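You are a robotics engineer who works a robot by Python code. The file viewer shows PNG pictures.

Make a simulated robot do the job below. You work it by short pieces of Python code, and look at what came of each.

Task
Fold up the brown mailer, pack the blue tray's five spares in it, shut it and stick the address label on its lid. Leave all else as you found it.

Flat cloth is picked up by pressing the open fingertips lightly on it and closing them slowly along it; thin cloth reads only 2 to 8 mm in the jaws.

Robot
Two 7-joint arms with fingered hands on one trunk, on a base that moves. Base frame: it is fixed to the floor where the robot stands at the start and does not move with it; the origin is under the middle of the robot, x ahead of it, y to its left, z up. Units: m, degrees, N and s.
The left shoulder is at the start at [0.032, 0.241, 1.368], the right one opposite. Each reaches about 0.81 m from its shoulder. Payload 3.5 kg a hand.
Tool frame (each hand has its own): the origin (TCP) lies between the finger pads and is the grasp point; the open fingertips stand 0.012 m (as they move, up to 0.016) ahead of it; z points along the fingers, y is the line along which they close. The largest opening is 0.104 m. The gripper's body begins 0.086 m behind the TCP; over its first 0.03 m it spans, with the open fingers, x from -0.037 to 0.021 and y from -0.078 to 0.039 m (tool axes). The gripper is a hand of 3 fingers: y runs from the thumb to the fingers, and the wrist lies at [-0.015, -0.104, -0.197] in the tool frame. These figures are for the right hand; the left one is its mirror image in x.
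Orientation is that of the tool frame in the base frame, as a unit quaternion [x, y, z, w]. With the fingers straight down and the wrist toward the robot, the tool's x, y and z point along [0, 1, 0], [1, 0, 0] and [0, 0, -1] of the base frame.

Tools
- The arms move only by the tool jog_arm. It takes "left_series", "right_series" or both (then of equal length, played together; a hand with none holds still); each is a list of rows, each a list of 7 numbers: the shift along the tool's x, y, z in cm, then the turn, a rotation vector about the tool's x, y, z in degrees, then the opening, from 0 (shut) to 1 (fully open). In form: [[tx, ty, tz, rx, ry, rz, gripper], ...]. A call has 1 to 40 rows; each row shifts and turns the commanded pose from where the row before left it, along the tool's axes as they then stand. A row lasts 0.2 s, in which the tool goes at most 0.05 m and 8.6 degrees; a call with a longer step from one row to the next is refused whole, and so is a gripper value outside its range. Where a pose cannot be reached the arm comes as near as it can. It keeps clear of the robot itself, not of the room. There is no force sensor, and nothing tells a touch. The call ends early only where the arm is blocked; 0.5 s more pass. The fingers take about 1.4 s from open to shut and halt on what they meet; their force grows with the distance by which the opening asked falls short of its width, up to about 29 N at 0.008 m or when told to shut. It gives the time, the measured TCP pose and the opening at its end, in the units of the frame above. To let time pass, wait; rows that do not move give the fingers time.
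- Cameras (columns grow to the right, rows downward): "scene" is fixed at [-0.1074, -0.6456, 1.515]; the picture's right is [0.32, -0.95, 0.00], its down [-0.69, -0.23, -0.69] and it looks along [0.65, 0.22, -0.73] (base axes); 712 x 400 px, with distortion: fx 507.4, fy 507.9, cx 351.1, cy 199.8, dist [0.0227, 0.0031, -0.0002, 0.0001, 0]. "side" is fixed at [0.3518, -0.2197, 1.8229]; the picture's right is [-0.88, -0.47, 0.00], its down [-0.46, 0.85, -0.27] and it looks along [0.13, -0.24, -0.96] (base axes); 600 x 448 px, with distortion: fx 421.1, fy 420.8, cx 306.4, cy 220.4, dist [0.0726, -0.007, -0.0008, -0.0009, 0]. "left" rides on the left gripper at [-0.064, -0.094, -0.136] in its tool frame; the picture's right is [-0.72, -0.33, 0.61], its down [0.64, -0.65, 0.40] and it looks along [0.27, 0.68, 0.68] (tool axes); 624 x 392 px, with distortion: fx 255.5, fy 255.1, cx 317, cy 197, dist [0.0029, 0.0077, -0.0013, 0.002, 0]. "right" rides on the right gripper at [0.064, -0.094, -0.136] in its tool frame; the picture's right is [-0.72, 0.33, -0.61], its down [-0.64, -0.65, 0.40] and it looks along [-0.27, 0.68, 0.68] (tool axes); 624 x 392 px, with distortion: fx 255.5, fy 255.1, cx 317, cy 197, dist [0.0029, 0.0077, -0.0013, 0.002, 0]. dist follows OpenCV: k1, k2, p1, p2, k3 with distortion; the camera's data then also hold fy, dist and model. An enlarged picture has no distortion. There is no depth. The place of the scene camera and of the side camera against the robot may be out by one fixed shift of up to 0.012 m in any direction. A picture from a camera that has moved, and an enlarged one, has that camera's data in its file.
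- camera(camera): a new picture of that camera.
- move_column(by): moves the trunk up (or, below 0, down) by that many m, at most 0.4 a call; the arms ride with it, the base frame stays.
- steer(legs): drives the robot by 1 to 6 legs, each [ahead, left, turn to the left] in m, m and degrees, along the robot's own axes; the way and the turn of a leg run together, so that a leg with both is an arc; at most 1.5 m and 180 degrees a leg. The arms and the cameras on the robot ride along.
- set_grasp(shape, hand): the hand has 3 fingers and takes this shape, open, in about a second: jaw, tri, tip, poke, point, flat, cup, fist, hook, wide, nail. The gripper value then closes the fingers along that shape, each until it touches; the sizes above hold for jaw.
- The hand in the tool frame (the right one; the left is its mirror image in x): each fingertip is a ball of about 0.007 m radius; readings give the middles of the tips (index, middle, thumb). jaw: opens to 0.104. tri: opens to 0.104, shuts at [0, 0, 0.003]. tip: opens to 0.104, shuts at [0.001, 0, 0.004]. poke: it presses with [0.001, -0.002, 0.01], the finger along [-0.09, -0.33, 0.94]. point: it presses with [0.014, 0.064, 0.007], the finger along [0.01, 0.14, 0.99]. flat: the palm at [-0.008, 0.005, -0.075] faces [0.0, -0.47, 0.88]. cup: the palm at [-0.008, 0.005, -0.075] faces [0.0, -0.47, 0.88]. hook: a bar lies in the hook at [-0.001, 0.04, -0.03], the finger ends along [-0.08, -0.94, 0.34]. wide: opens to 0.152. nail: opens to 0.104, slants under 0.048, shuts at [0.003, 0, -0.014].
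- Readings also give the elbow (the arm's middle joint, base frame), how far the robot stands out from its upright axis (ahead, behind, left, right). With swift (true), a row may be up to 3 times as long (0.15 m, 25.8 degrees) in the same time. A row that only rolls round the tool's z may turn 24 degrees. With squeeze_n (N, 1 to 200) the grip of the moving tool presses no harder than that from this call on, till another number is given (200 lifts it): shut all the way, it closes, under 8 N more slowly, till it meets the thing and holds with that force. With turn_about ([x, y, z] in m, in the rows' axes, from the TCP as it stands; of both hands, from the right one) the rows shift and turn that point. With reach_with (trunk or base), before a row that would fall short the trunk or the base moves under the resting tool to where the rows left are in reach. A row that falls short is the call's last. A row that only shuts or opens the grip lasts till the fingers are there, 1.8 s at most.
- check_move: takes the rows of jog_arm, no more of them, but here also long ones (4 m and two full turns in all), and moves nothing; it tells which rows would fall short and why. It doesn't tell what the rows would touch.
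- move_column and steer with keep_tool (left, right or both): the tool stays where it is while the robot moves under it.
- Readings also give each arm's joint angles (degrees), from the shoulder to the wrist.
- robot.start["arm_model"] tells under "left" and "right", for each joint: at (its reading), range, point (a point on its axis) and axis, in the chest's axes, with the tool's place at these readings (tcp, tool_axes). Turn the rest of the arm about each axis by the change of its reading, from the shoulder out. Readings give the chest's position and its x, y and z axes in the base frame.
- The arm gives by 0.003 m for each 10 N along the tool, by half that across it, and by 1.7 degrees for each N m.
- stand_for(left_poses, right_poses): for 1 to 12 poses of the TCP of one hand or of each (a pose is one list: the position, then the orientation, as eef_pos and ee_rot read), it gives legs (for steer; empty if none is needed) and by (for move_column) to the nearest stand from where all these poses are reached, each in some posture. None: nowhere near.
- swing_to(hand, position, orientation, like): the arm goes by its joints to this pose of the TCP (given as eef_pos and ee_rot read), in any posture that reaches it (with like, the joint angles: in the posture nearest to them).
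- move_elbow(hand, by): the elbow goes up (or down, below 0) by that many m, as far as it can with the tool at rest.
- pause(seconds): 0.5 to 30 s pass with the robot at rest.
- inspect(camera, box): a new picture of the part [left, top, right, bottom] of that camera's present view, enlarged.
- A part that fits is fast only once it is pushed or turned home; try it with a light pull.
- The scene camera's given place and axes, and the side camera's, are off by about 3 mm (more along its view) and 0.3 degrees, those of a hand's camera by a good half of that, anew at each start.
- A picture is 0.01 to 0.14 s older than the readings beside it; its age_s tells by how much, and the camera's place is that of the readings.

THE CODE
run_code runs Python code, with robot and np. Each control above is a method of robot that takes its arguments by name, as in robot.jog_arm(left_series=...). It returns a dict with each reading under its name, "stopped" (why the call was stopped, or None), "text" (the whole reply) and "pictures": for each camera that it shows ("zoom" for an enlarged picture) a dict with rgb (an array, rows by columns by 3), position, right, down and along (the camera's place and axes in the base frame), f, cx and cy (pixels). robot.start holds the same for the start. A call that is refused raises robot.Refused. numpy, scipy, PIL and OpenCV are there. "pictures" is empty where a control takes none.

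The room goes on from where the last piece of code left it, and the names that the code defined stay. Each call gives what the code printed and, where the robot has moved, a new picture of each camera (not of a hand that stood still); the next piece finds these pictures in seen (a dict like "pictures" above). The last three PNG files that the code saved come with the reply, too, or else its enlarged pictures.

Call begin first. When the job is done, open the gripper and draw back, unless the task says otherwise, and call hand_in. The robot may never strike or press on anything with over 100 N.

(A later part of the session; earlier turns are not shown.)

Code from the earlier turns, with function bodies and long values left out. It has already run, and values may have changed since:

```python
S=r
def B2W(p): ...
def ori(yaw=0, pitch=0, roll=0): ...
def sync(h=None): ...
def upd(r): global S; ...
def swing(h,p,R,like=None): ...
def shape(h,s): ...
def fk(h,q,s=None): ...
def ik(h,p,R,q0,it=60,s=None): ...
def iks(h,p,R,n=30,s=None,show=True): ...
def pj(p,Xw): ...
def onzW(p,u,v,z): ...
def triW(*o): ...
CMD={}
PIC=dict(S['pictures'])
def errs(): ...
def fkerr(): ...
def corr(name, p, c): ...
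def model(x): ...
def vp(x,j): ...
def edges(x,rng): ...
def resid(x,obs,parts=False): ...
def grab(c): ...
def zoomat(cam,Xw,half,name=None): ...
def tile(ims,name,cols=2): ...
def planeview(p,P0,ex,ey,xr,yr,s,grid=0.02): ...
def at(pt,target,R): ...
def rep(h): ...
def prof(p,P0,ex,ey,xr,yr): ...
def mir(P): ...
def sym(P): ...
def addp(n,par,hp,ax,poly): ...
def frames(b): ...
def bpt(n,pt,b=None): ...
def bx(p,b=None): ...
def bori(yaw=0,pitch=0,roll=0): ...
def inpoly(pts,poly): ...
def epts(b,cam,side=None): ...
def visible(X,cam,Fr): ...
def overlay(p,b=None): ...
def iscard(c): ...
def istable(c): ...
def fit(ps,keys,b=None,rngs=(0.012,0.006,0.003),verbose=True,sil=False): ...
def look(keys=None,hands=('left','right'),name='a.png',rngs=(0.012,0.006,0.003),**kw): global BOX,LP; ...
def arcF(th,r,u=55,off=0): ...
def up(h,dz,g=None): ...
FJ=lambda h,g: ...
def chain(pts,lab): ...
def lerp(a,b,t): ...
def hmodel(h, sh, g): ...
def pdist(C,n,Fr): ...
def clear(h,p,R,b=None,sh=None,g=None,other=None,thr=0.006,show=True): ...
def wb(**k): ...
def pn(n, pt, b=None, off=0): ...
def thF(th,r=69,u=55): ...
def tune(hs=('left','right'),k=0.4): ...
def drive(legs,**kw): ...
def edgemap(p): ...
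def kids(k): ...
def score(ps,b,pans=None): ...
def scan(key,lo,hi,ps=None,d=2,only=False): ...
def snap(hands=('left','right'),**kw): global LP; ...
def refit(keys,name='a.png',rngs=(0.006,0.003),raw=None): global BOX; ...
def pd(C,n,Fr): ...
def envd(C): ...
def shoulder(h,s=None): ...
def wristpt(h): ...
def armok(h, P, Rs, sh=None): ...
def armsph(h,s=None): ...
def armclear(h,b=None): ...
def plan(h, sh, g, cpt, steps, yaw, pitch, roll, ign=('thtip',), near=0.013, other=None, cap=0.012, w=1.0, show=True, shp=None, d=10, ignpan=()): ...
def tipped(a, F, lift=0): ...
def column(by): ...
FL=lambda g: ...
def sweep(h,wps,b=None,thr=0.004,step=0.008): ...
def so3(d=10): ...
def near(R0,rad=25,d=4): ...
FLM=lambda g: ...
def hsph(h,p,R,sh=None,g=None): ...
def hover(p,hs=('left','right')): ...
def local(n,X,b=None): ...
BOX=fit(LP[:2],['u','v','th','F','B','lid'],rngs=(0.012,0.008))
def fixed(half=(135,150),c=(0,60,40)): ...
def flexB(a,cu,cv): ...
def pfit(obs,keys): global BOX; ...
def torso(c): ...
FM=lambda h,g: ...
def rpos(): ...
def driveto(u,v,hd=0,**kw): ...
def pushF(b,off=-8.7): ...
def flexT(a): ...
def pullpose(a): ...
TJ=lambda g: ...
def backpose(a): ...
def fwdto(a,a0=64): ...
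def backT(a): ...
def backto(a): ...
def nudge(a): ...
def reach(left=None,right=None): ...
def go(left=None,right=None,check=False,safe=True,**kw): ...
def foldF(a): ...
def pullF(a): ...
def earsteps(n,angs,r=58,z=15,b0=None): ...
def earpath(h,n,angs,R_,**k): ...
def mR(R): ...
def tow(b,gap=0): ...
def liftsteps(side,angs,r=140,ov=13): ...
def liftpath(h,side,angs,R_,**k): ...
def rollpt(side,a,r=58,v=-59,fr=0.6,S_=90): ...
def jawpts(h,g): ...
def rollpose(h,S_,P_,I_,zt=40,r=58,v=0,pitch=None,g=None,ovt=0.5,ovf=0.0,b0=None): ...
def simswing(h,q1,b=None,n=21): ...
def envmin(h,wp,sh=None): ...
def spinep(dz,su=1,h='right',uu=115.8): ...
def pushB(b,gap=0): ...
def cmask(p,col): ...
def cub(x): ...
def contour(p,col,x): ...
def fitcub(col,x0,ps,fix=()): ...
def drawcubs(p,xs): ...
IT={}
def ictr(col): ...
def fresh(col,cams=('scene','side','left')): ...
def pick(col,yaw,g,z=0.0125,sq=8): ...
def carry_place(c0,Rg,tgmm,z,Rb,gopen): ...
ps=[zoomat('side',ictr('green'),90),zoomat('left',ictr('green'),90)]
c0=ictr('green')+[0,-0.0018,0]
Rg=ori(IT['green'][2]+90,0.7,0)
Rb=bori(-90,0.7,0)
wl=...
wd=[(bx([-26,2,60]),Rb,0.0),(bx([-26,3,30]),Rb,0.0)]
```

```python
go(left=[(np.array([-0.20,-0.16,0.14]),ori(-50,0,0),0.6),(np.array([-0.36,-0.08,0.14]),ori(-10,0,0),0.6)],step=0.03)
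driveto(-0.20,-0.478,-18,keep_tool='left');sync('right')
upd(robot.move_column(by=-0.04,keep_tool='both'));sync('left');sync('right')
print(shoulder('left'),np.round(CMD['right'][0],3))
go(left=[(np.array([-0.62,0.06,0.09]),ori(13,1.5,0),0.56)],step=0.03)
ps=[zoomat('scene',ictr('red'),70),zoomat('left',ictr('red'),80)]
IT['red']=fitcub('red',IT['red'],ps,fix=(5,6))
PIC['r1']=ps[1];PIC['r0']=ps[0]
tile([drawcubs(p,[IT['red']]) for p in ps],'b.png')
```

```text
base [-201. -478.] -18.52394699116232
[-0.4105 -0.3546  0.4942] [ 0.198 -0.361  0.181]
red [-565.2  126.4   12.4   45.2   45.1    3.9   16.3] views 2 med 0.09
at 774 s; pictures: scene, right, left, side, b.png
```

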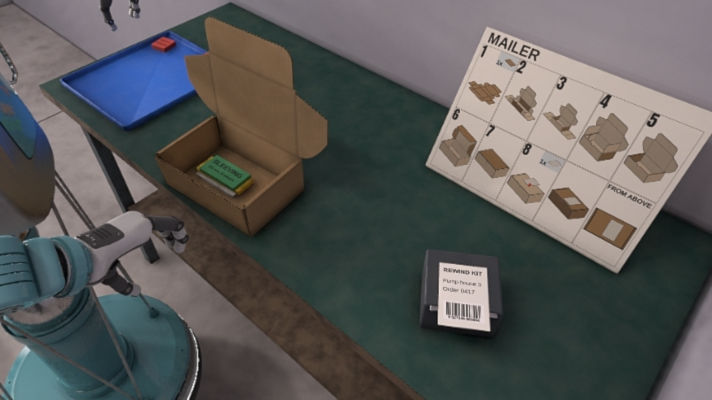

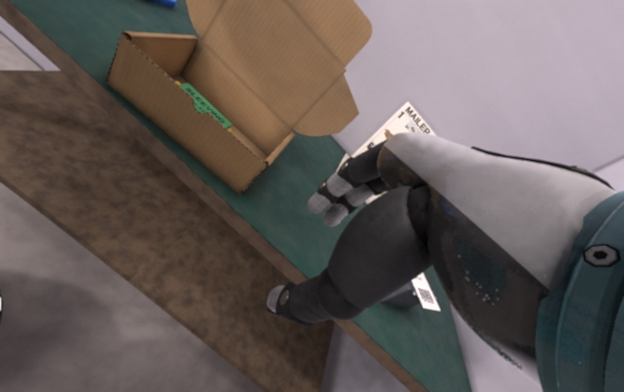

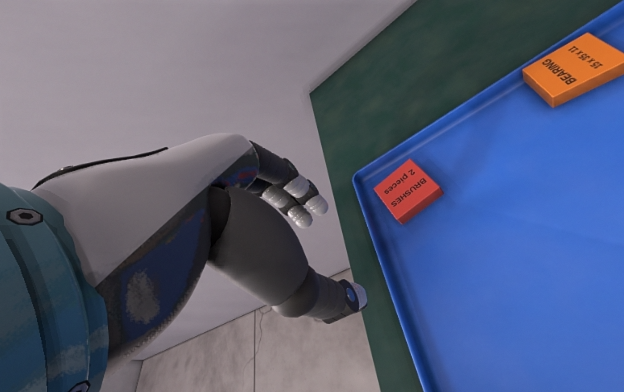

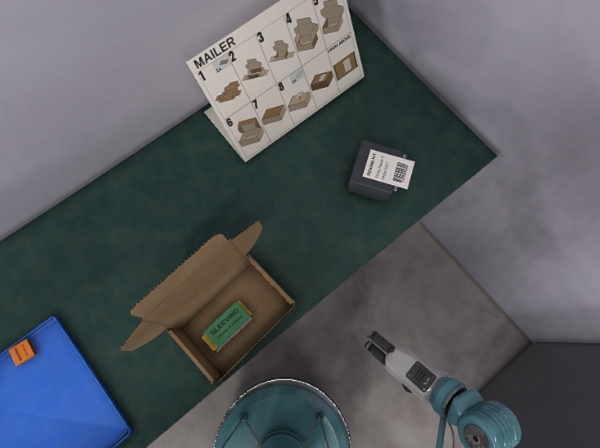

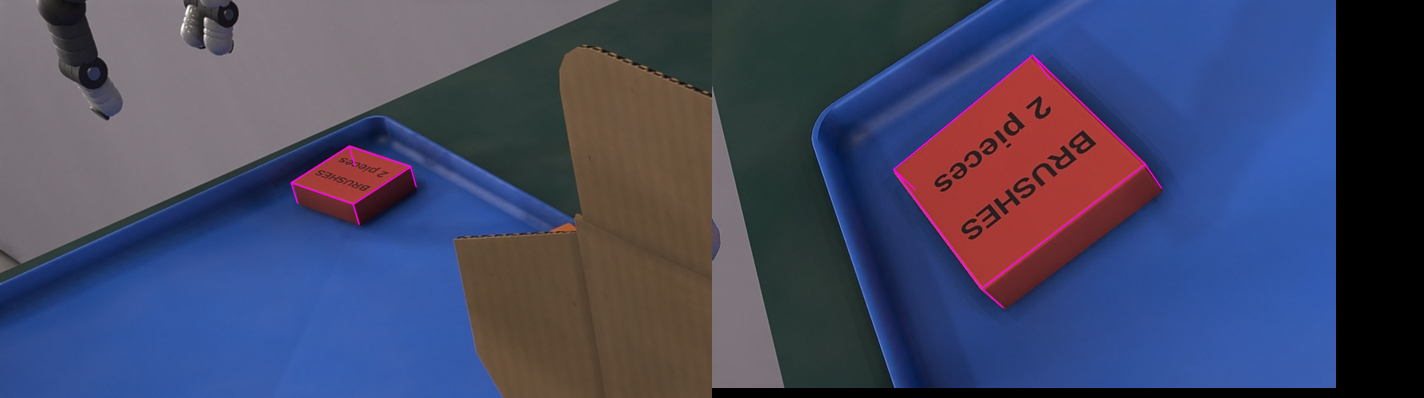

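```python
print(triW((PIC['r0'],379,117),(PIC['r1'],108,120)))
for z in (0.014,0.018):
    print(z,[np.round(onzW(PIC['r1'],a,b,z)*1000) for a,b in [(125,110),(200,58),(270,8),(115,160),(160,310)]],[np.round(onzW(PIC['r0'],a,b,z)*1000) for a,b in [(450,152),(550,212)]])
R_=ori(12.4,1.5,0);C,r,l=hsph('left',ictr('red')+[0,0,0.016],R_,'jaw',0.52)
for c,rr,ll in zip(C,r,l):
    if ll[:2] in('md','ix') and c[2]<0.035: print(ll,np.round(c*1000),rr)
```

```text
(array([-0.6078,  0.174 ,  0.0155]), [0.00023046713924938846, 0.00023046713924924477])
0.014 [array([-602.,  175.,   14.]), array([-576.,  177.,   14.]), array([-554.,  179.,   14.]), array([-610.,  160.,   14.]), array([-611.,  109.,   14.])] [array([-548.,  179.,   14.]), array([-456.,  177.,   14.])]
0.018 [array([-601.,  171.,   18.]), array([-576.,  173.,   18.]), array([-553.,  175.,   18.]), array([-609.,  157.,   18.]), array([-609.,  107.,   18.])] [array([-542.,  176.,   18.]), array([-449.,  174.,   18.])]
ix1 [-566.  162.   30.] 0.008125
ix2 [-566.  161.   24.] 0.008
ix2 [-566.  161.   19.] 0.0075
ixtip [-566.  160.   14.] 0.007
md1 [-587.  168.   30.] 0.008125
md2 [-586.  167.   24.] 0.008
md2 [-585.  161.   19.] 0.0075
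mdtip [-583.  156.   13.] 0.007
at 774 s; pictures: none, as the robot has not moved
```

```python
go(left=[(ictr('red')+[0,0,0.07],ori(12.4,1.5,0),0.52)])
c0,Rg=pick('red',12.4,0.52,z=0.0148)
tile([zoomat('left',c0+[0,0,0.04],70),zoomat('scene',c0+[0,0,0.035],55)],'b.png')
go(left=[(c0+[0,0,0.10],Rg,0.0),(np.array([-0.36,-0.06,0.135]),ori(0,1.5,0),0.0)],step=0.018);rep('left')
Rb=bori(0,1.5,0)
go(left=[(bx([-150,-40,135]),Rb,0),(bx([62,0,135]),Rb,0.0),(bx([62,10,15]),Rb,0.0)],check=True,step=0.045)
```

```text
left err [0.4 0.9 0.4] rot [-0.1 -0.2 -0.1] tips [[-566.2, 161.9, 12.2], [-582.8, 157.8, 12.2], [-556.7, 93.9, 11.4]] w 0.0543
left err [0.2 0.9 0.5] rot [ 0.  -0.2 -0.1] tips [[-564.7, 154.9, 12.2], [-581.3, 153.0, 12.1], [-558.8, 97.7, 11.8]] w 0.042
left err [-0.1  0.1 -0. ] rot [ 0.  -0.2 -0.1] tips [[-565.0, 152.8, 41.5], [-582.4, 150.8, 41.8], [-559.2, 96.9, 41.5]] w 0.041
left err [0.1 0.5 0.9] rot [0.2 0.  0.2] tips [[-354.1, -33.8, 132.4], [-371.5, -32.1, 132.8], [-360.1, -89.7, 132.3]] w 0.041
['left hand would fall short: row 11 (row 11: joint 2 at its end (1 is at the shoulder); short by 0.03 m and 0.0 degrees; the last pose is in reach with the trunk moved by -0.1 m; with reach_with the robot looks for a place from which the rows are in reach)']
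at 784 s; pictures: scene, left, side, b.png
```

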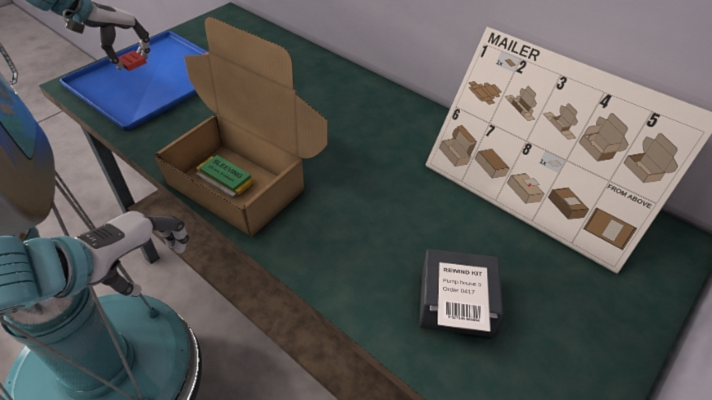

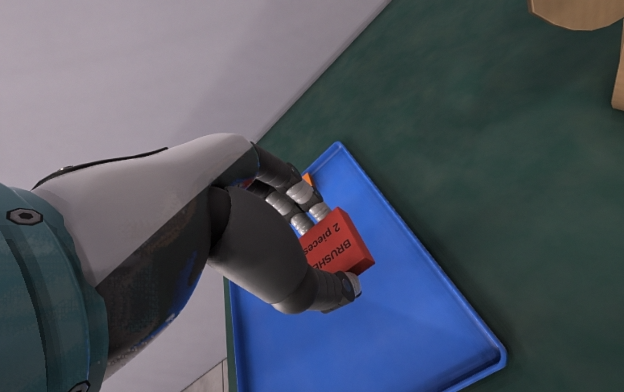

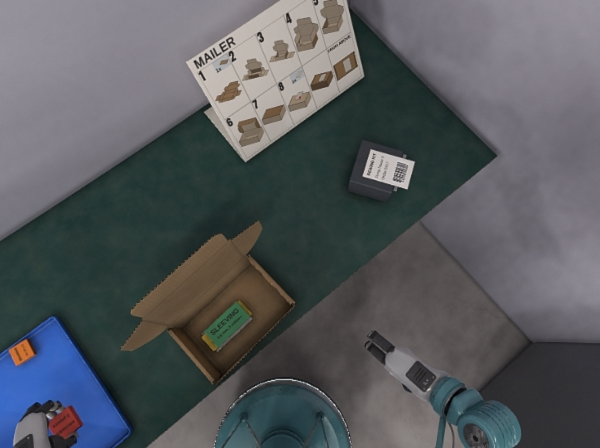

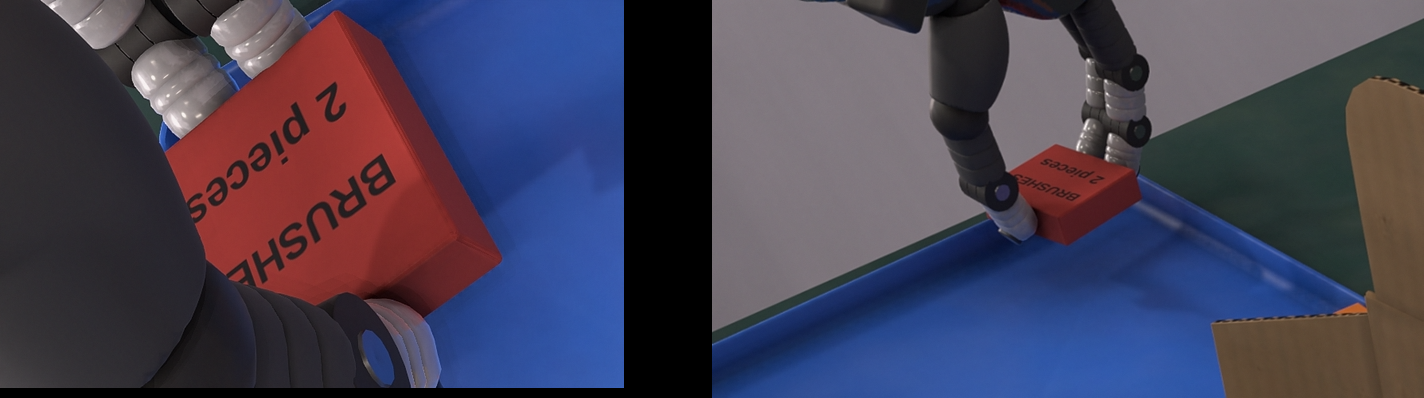

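```python
driveto(-0.09,-0.50,-18,keep_tool='left');sync('right');rep('left')
Rb=bori(0,1.5,0)
wl=[(bx([-150,-40,135]),Rb,0),(bx([62,0,135]),Rb,0.0)];wd=[(bx([62,10,35]),Rb,0.0),(bx([62,10,15]),Rb,0.0)]
sweep('left',[(p,R_,0.52) for p,R_,_ in wl+wd],thr=0.015)
go(left=wl,step=0.018);rep('left')
go(left=wd,step=0.01);rep('left')
go(left=[(None,None,0.52,4)])
go(left=[(bx([62,0,125]),Rb,0.52)],step=0.02)
```

```text
base [ -88. -501.] -17.923946991162317
left err [0. 0. 0.] rot [0. 0. 0.] tips [[-355.8, -33.8, 131.2], [-372.5, -33.1, 131.4], [-360.9, -90.6, 130.9]] w 0.0403
sweep {('B', 'md'): (10.5, [63, -79, 15]), ('lid', 'md'): (14.4, [63, -80, 43]), ('floor', 'th'): (3.7, [63, -79, 15]), ('floor', 'ix'): (3.9, [63, -79, 15]), ('floor', 'md'): (3.4, [63, -79, 15]), ('table', 'md'): (6.4, [63, -79, 15])}
Traceback (most recent call last):
  File "code146", line 5, in <module>
    go(left=wl,step=0.018);rep('left')
    ~~^^^^^^^^^^^^^^^^^^^^
  File "code76", line 14, in go
    if not ok: raise RuntimeError('would fall short: '+' | '.join(l for l in t.split('\n') if 'fingertips' not in l))
               ^^^^^^^^^^^^^^^^^^^^^^^^^^^^^^^^^^^^^^^^^^^^^^^^^^^^^^^^^^^^^^^^^^^^^^^^^^^^^^^^^^^^^^^^^^^^^^^^^^^^^^
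RuntimeError: would fall short: left hand would fall short: row 2, 3 (row 2: joint 4 at its end (1 is at the shoulder); short by 0.01 m and 0.0 degrees; another posture of the arm reaches the last pose; with reach_with the robot looks for a place from which the rows are in reach)
at 787 s; pictures: scene, right, side
```

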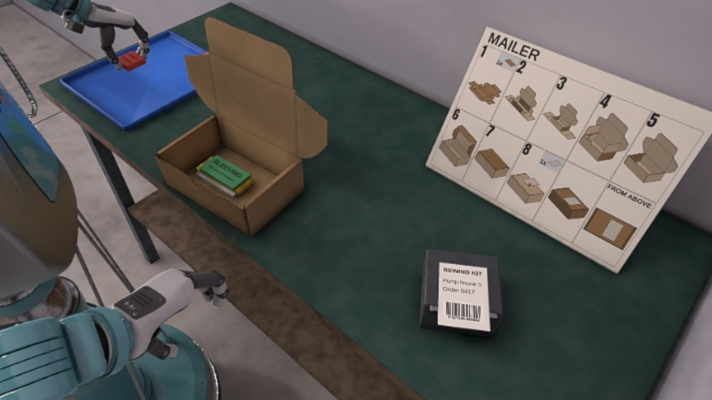

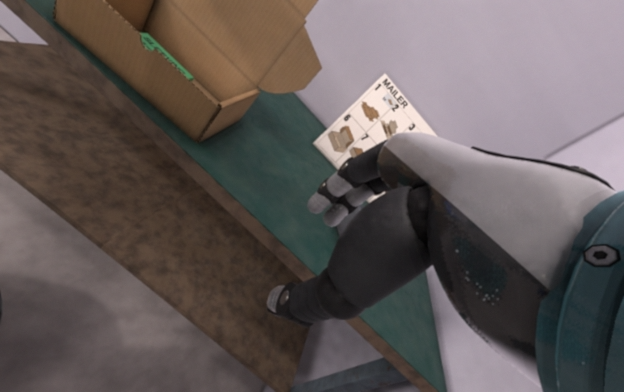

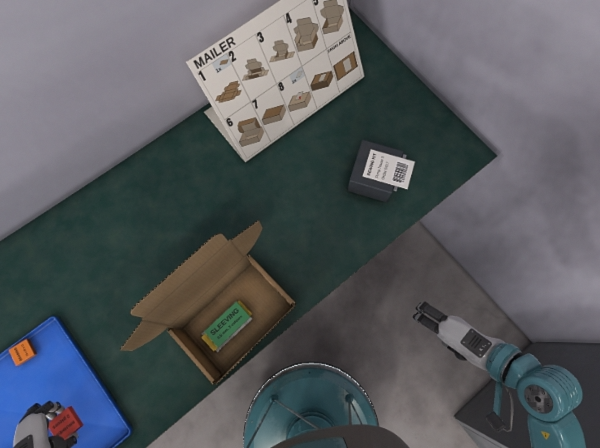

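```python
driveto(-0.09,-0.53,0,keep_tool='left');sync('right');rep('left')
go(left=wl,step=0.018);rep('left')
go(left=wd,step=0.01);rep('left')
go(left=[(None,None,0.52,4)])
go(left=[(bx([62,0,125]),Rb,0.52)],step=0.02)
```

```text
base [ -90. -527.] 0.17605300883768038
left err [0. 0. 0.] rot [0. 0. 0.] tips [[-356.4, -36.0, 132.5], [-372.4, -35.0, 132.5], [-361.2, -92.4, 132.0]] w 0.0395
left err [ 0.9  1.2 -5.2] rot [ 0.2  0.  -0.3] tips [[68.1, -61.5, 126.5], [51.1, -61.7, 126.7], [69.1, -118.1, 126.3]] w 0.0404
Traceback (most recent call last):
  File "code147", line 3, in <module>
    go(left=wd,step=0.01);rep('left')
    ~~^^^^^^^^^^^^^^^^^^^
  File "code76", line 14, in go
    if not ok: raise RuntimeError('would fall short: '+' | '.join(l for l in t.split('\n') if 'fingertips' not in l))
               ^^^^^^^^^^^^^^^^^^^^^^^^^^^^^^^^^^^^^^^^^^^^^^^^^^^^^^^^^^^^^^^^^^^^^^^^^^^^^^^^^^^^^^^^^^^^^^^^^^^^^^
RuntimeError: would fall short: left hand would fall short: row 3 (row 3: the arm would meet the robot's body; short by 0.021 m and 0.0 degrees; the last pose is in reach with the trunk moved by -0.05 m; with reach_with the robot looks for a place from which the rows are in reach)
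at 797 s; pictures: scene, right, left, side
```

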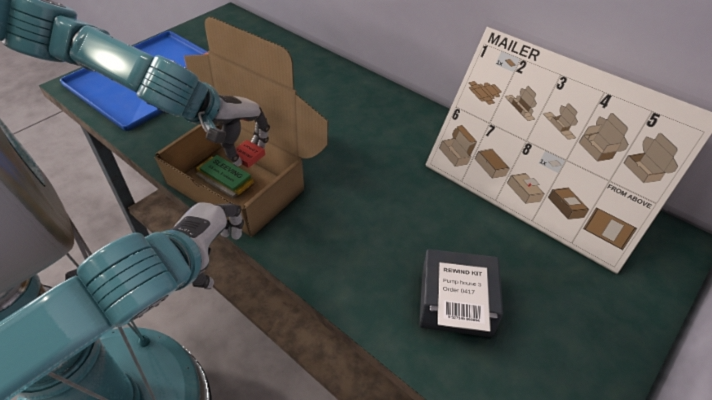

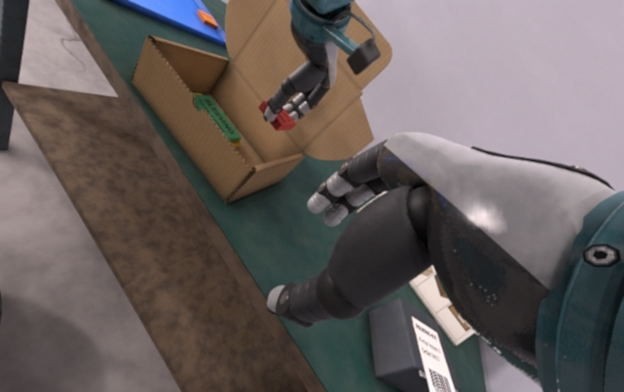

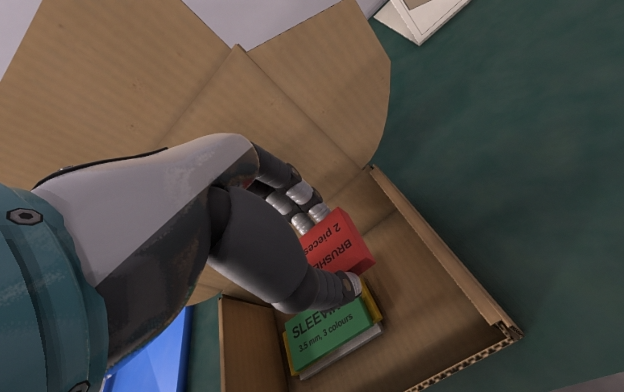

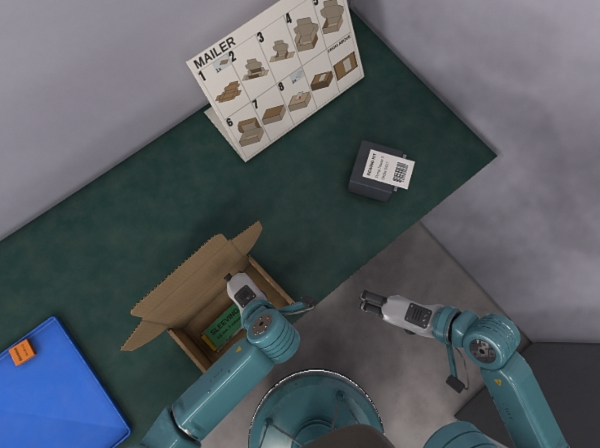

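```python
driveto(0.03,-0.53,0,keep_tool='both');sync('right');sync('left');print(np.round(CMD['left'][0]*1000))
go(left=[(bx([62,3,110]),Rb,0.0)],step=0.01);rep('left')
go(left=wd,step=0.01);rep('left')
go(left=[(None,None,0.52,4)])
go(left=[(bx([62,0,125]),Rb,0.52)],step=0.02)
```

```text
base [ -84. -533.] -0.02394699116231891
[ 65. -88. 131.]
left err [-0.5  0.3 -0.1] rot [ 0.2  0.  -0.3] tips [[66.4, -59.4, 106.6], [49.3, -59.6, 106.8], [67.3, -116.0, 106.4]] w 0.0404
left err [1.4 0.9 0.4] rot [0.1 0.1 0.2] tips [[67.4, -51.9, 12.0], [50.3, -52.3, 12.3], [68.9, -108.5, 11.9]] w 0.0404
at 805 s; pictures: scene, left, side
```

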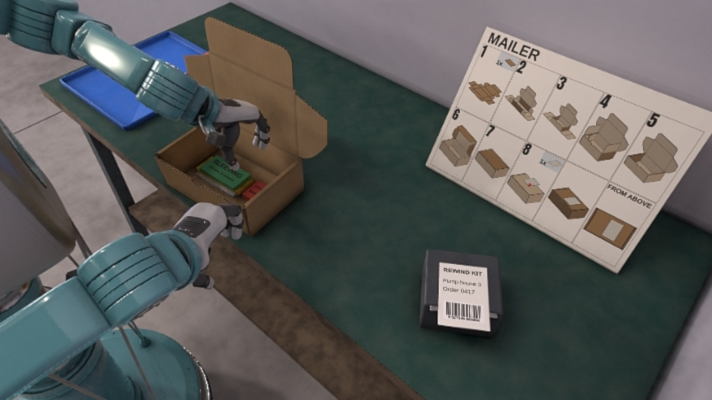

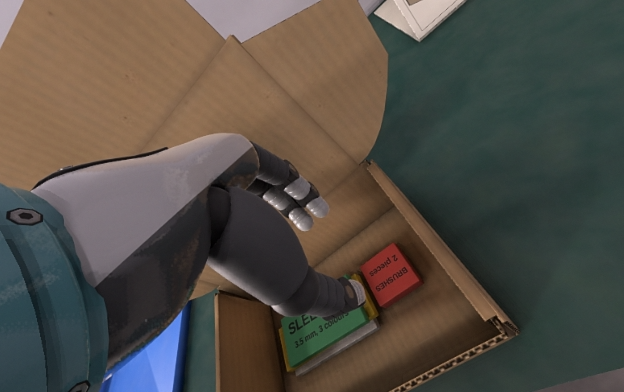

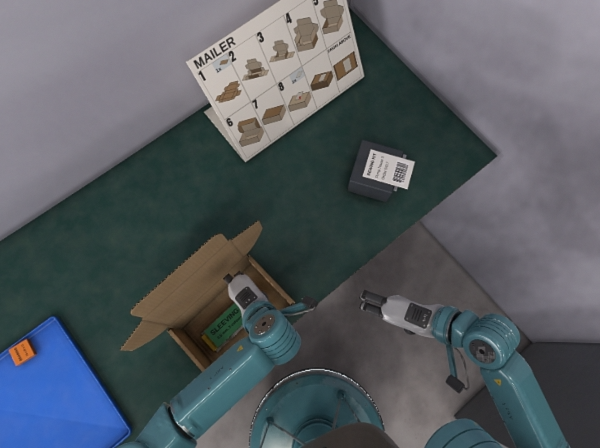

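```python
go(left=[(bx([-150,-45,140]),ori(-10,0,0),0.55),(np.array([-0.40,-0.03,0.13]),ori(-30,0,0),0.55)],step=0.03)
driveto(-0.23,-0.478,-26,keep_tool='left');sync('right');sync('left')
upd(robot.move_column(by=-0.06,keep_tool='both'));sync('left');sync('right')
print(shoulder('left'),np.round(CMD['right'][0],3),np.round(B2W(S['right_elbow']),2))
Rg=ori(-94,1.5,0)
go(left=[(np.array([-0.44,0.12,0.09]),ori(-80,1.5,0),0.55)],step=0.03)
ps=[zoomat('side',ictr('orange'),60),zoomat('left',ictr('orange'),80)]
x=IT['orange'].copy();x[5:]=[3,16]
IT['orange']=fitcub('orange',x,ps,fix=(5,))
tile([drawcubs(p,[IT['orange']]) for p in ps],'b.png')
```

```text
base [-228. -474.] -25.22394699116232
[-0.4248 -0.3254  0.4932] [ 0.174 -0.406  0.181] [ 0.   -0.76  0.29]
orange [-418.   154.6  -94.5   37.    37.5    3.    14.5] views 2 med 0.44
at 819 s; pictures: scene, right, left, side, b.png
```

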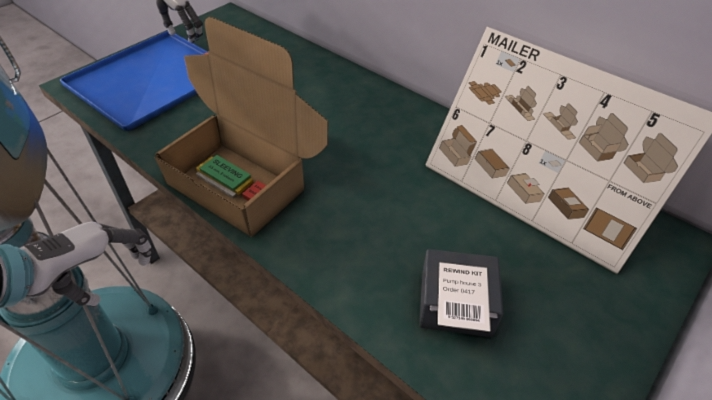

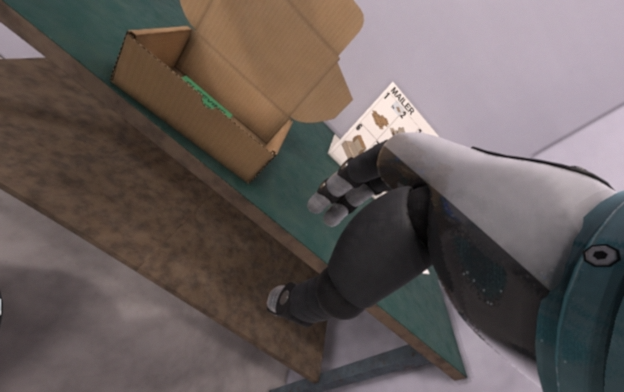

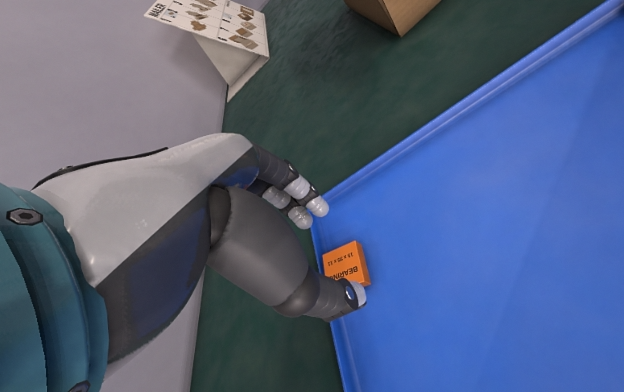

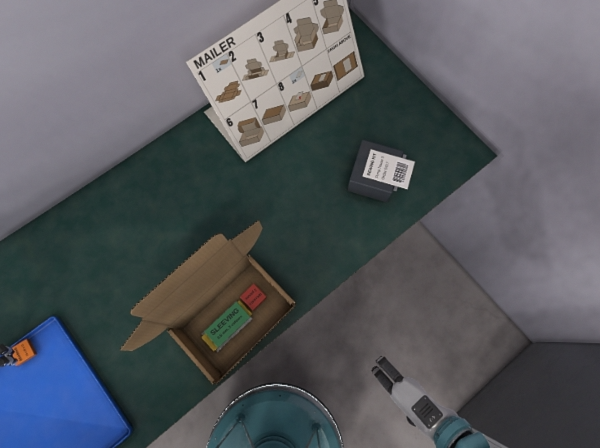

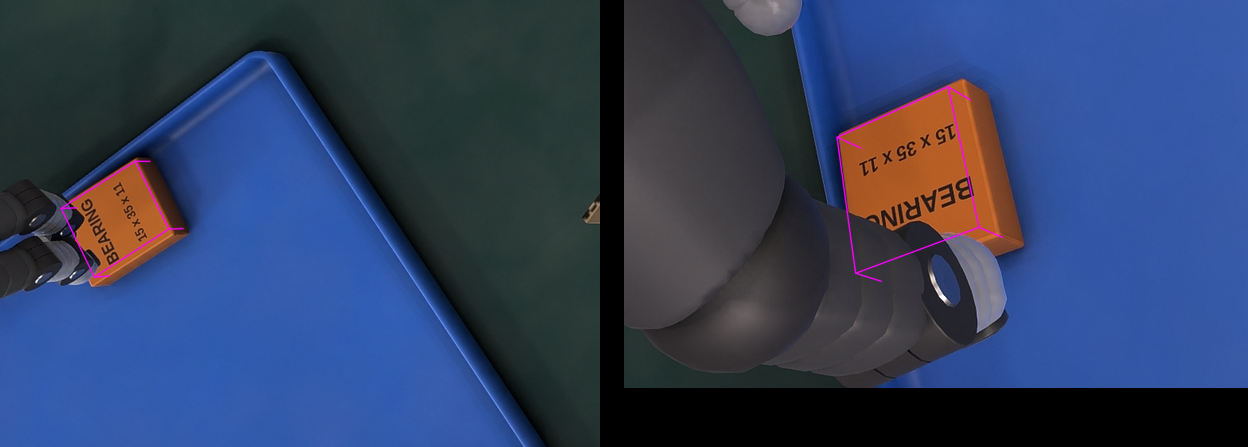

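```python
IT['orange'][1]=147.5;IT['orange'][0]=-418.5
ok=go(left=[(ictr('orange')+[0,0,0.06],ori(-94,1.5,0),0.52),(ictr('orange')+[0,0,0.014],ori(-94,1.5,0),0.52)],check=True)
if not ok:
    upd(robot.move_column(by=-0.07,keep_tool='both'));sync('left');sync('right');print(shoulder('left'))
go(left=[(ictr('orange')+[0,0,0.06],ori(-94,1.5,0),0.52)])
c0,Rg=pick('orange',-94,0.52,z=0.0145)
tile([zoomat('left',c0+[0,0,0.04],70),zoomat('side',c0+[0,0,0.035],55)],'b.png')
```

```text
['every row is in reach']
left err [0.6 0.5 0.3] rot [ 0.  -0.3  0.2] tips [[-384.8, 140.0, 11.8], [-383.7, 156.4, 12.1], [-453.0, 150.9, 11.1]] w 0.0536
left err [-0.2  0.4 -0.1] rot [ 0.1 -0.   0.2] tips [[-397.8, 140.7, 11.2], [-393.9, 158.1, 11.0], [-448.9, 149.8, 10.8]] w 0.0361
left err [ 0.1  1.4 -1.4] rot [ 0.1 -0.   0.2] tips [[-397.4, 141.7, 40.4], [-393.5, 159.2, 40.2], [-448.5, 150.8, 40.0]] w 0.0361
at 825 s; pictures: scene, left, side, b.png
```

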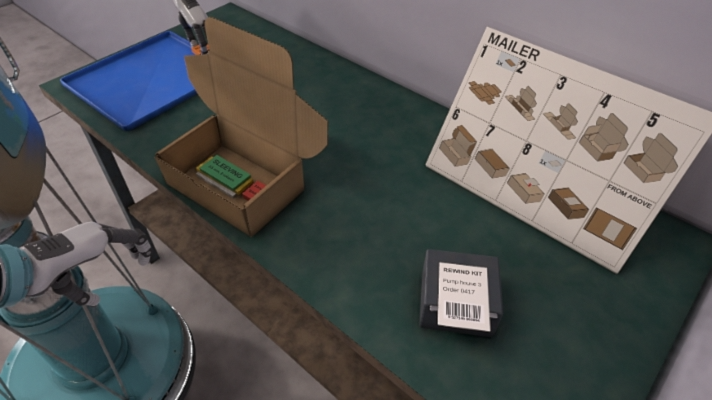

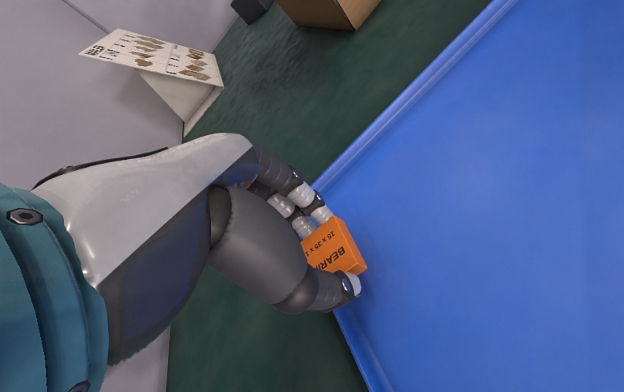

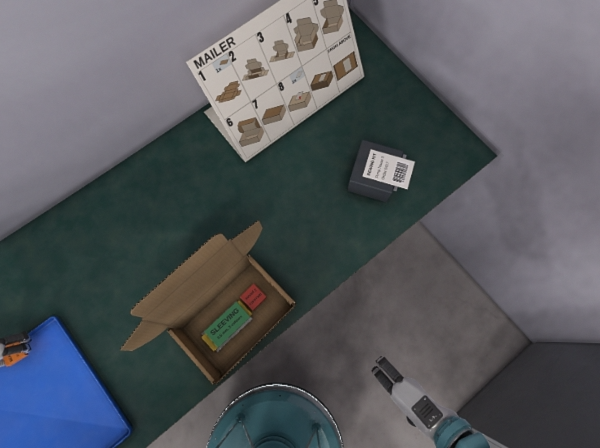

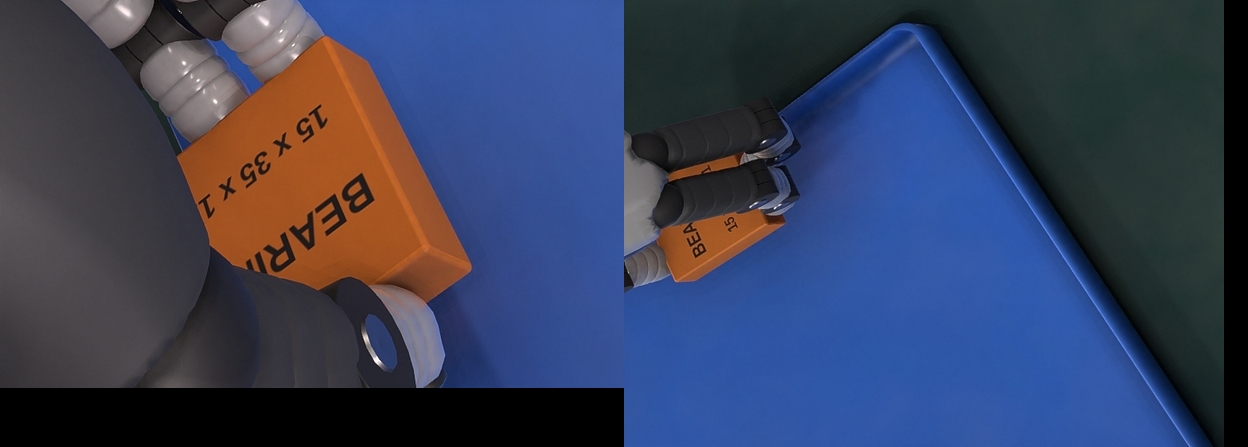

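```python
go(left=[(c0+[0,-0.01,0.10],Rg,0.0),(np.array([-0.38,-0.02,0.135]),ori(-25,1.5,0),0.0)],step=0.018,astep=6)
driveto(-0.13,-0.54,0,keep_tool='left');sync('right');sync('left');rep('left')
go(left=[(bx([-170,-55,135]),bori(-10,1.5,0),0)],step=0.018)
driveto(0.0,-0.54,0,keep_tool='both');sync('right');sync('left');rep('left')
rc_=bx([62,10,0]);x=fitcub('red',[rc_[0]*1000,rc_[1]*1000,BOX['th'],45,45,2.5,15.8],[zoomat('side',rc_,70)],fix=(3,4,5,6))
Rb=bori(0,1.5,0);tg=np.array([x[0]/1000+0.004,x[1]/1000+0.001,0])
wl=[(tg+[0,-0.01,0.135],Rb,0.0)];wd=[(tg+[0,0,0.05],Rb,0.0),(tg+[0,0,0.0285],Rb,0.0)]
sweep('left',[(p,R_,0.5) for p,R_,_ in wl+wd],thr=0.015)
go(left=wl,step=0.018);rep('left')
go(left=wd,step=0.01);rep('left')
go(left=[(None,None,0.5,4)])
go(left=[(tg+[0,-0.01,0.125],Rb,0.5),(bx([-120,-50,160]),bori(-20,0,0),0.5)],step=0.02)
snap();refit(['u','v','th','B'],'a.png',rngs=(0.006,0.004),raw='b.png')
```

```text
base [-133. -537.] 0.7760530088376782
left err [0. 0. 0.] rot [0. 0. 0.] tips [[-366.3, -0.2, 130.3], [-381.6, 8.7, 130.1], [-394.1, -43.0, 130.1]] w 0.036
base [-129. -536.] 0.17605300883768038
left err [0. 0. 0.] rot [0. 0. 0.] tips [[-155.2, -145.3, 134.6], [-172.6, -142.3, 134.3], [-166.1, -195.1, 134.4]] w 0.036
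red [ 61.9 -80.9   6.2  45.   45.    2.5  15.8] views 1 med 0.19
sweep {('B', 'md'): (12.9, [66, -80, 28]), ('lid', 'md'): (14.5, [66, -80, 50])}
Traceback (most recent call last):
  File "code151", line 9, in <module>
    go(left=wl,step=0.018);rep('left')
    ~~^^^^^^^^^^^^^^^^^^^^
  File "code76", line 14, in go
    if not ok: raise RuntimeError('would fall short: '+' | '.join(l for l in t.split('\n') if 'fingertips' not in l))
               ^^^^^^^^^^^^^^^^^^^^^^^^^^^^^^^^^^^^^^^^^^^^^^^^^^^^^^^^^^^^^^^^^^^^^^^^^^^^^^^^^^^^^^^^^^^^^^^^^^^^^^
RuntimeError: would fall short: left hand would fall short: row 5 (row 5: joint 2 at its end (1 is at the shoulder); short by 0.009 m and 0.0 degrees; no clear posture reaches the last pose from here; it does with the base -0.071 m ahead and -0.071 to the left; it does with the tool turned by [-13.0, -7.0, 0.0] degrees about the base axes; with reach_with the robot looks for a place from which the rows are in reach)
at 840 s; pictures: scene, right, left, side, 1289_zoom.png
```

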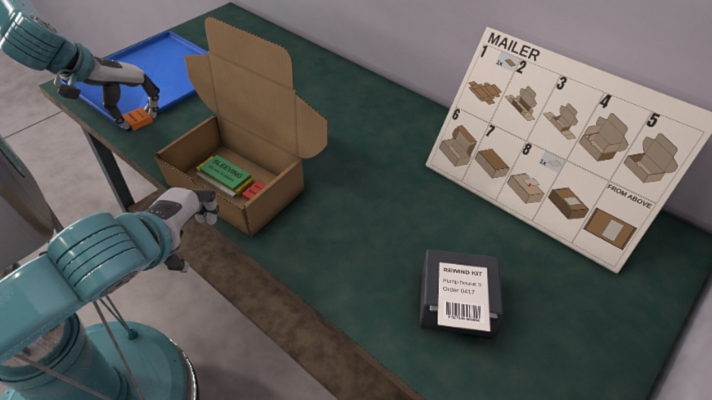

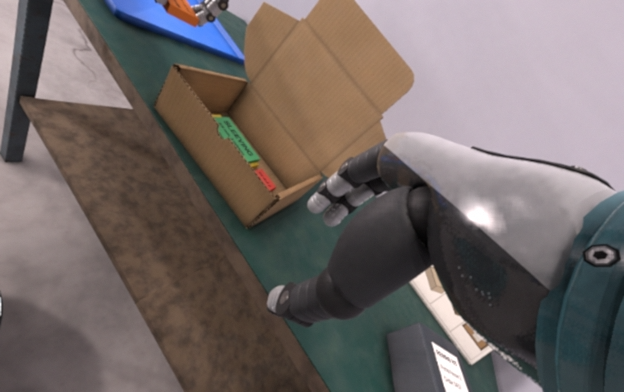

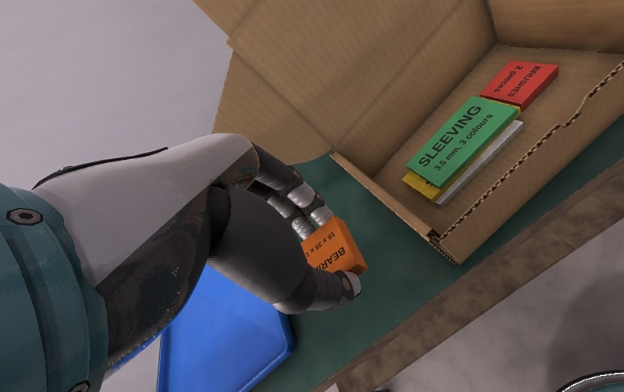

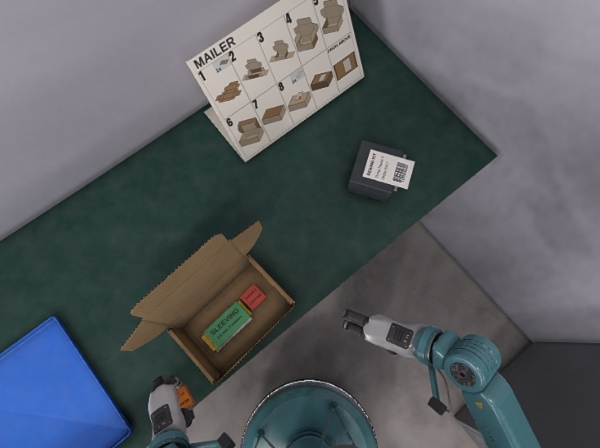

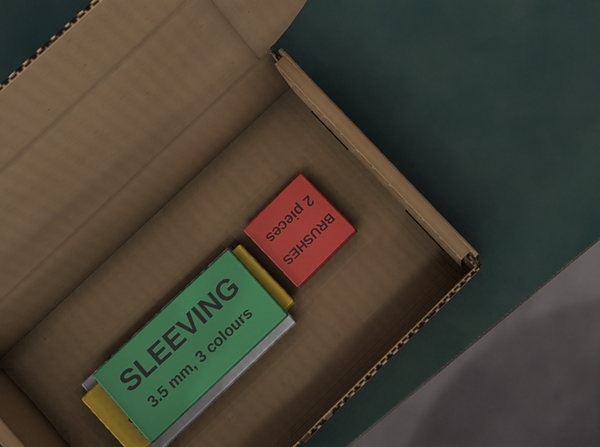

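```python
driveto(0.0,-0.54,0,keep_tool='left');sync('right');sync('left');rep('left')
go(left=wl,step=0.018);rep('left')
go(left=wd,step=0.01);rep('left')
go(left=[(None,None,0.5,4)])
go(left=[(tg+[0,-0.01,0.125],Rb,0.5),(bx([-150,-60,160]),bori(-20,0,0),0.5)],step=0.02)
snap();refit(['u','v','th','B'],'a.png',rngs=(0.006,0.004),raw='b.png')
```

```text
base [  -7. -540.] -0.12394699116232033
left err [0. 0. 0.] rot [0. 0. 0.] tips [[-154.8, -145.1, 132.3], [-171.3, -142.6, 132.5], [-163.1, -195.9, 132.3]] w 0.036
left err [-3.2 -0.6 -0.1] rot [ 0.1 -0.2 -0.1] tips [[65.5, -68.3, 131.4], [48.8, -68.7, 131.5], [65.4, -118.9, 130.8]] w 0.036
left err [-0.  -1.3 -0. ] rot [ 0.  -0.3 -0.1] tips [[68.7, -59.1, 25.0], [52.0, -59.5, 25.0], [68.5, -109.6, 24.4]] w 0.036
fit {'u': 1.5, 'v': -95.2, 'th': 5.5, 'B': 85.7} n [788, 739, 717, 635] med 1.13
at 855 s; pictures: scene, right, left, side, a.png, b.png
```

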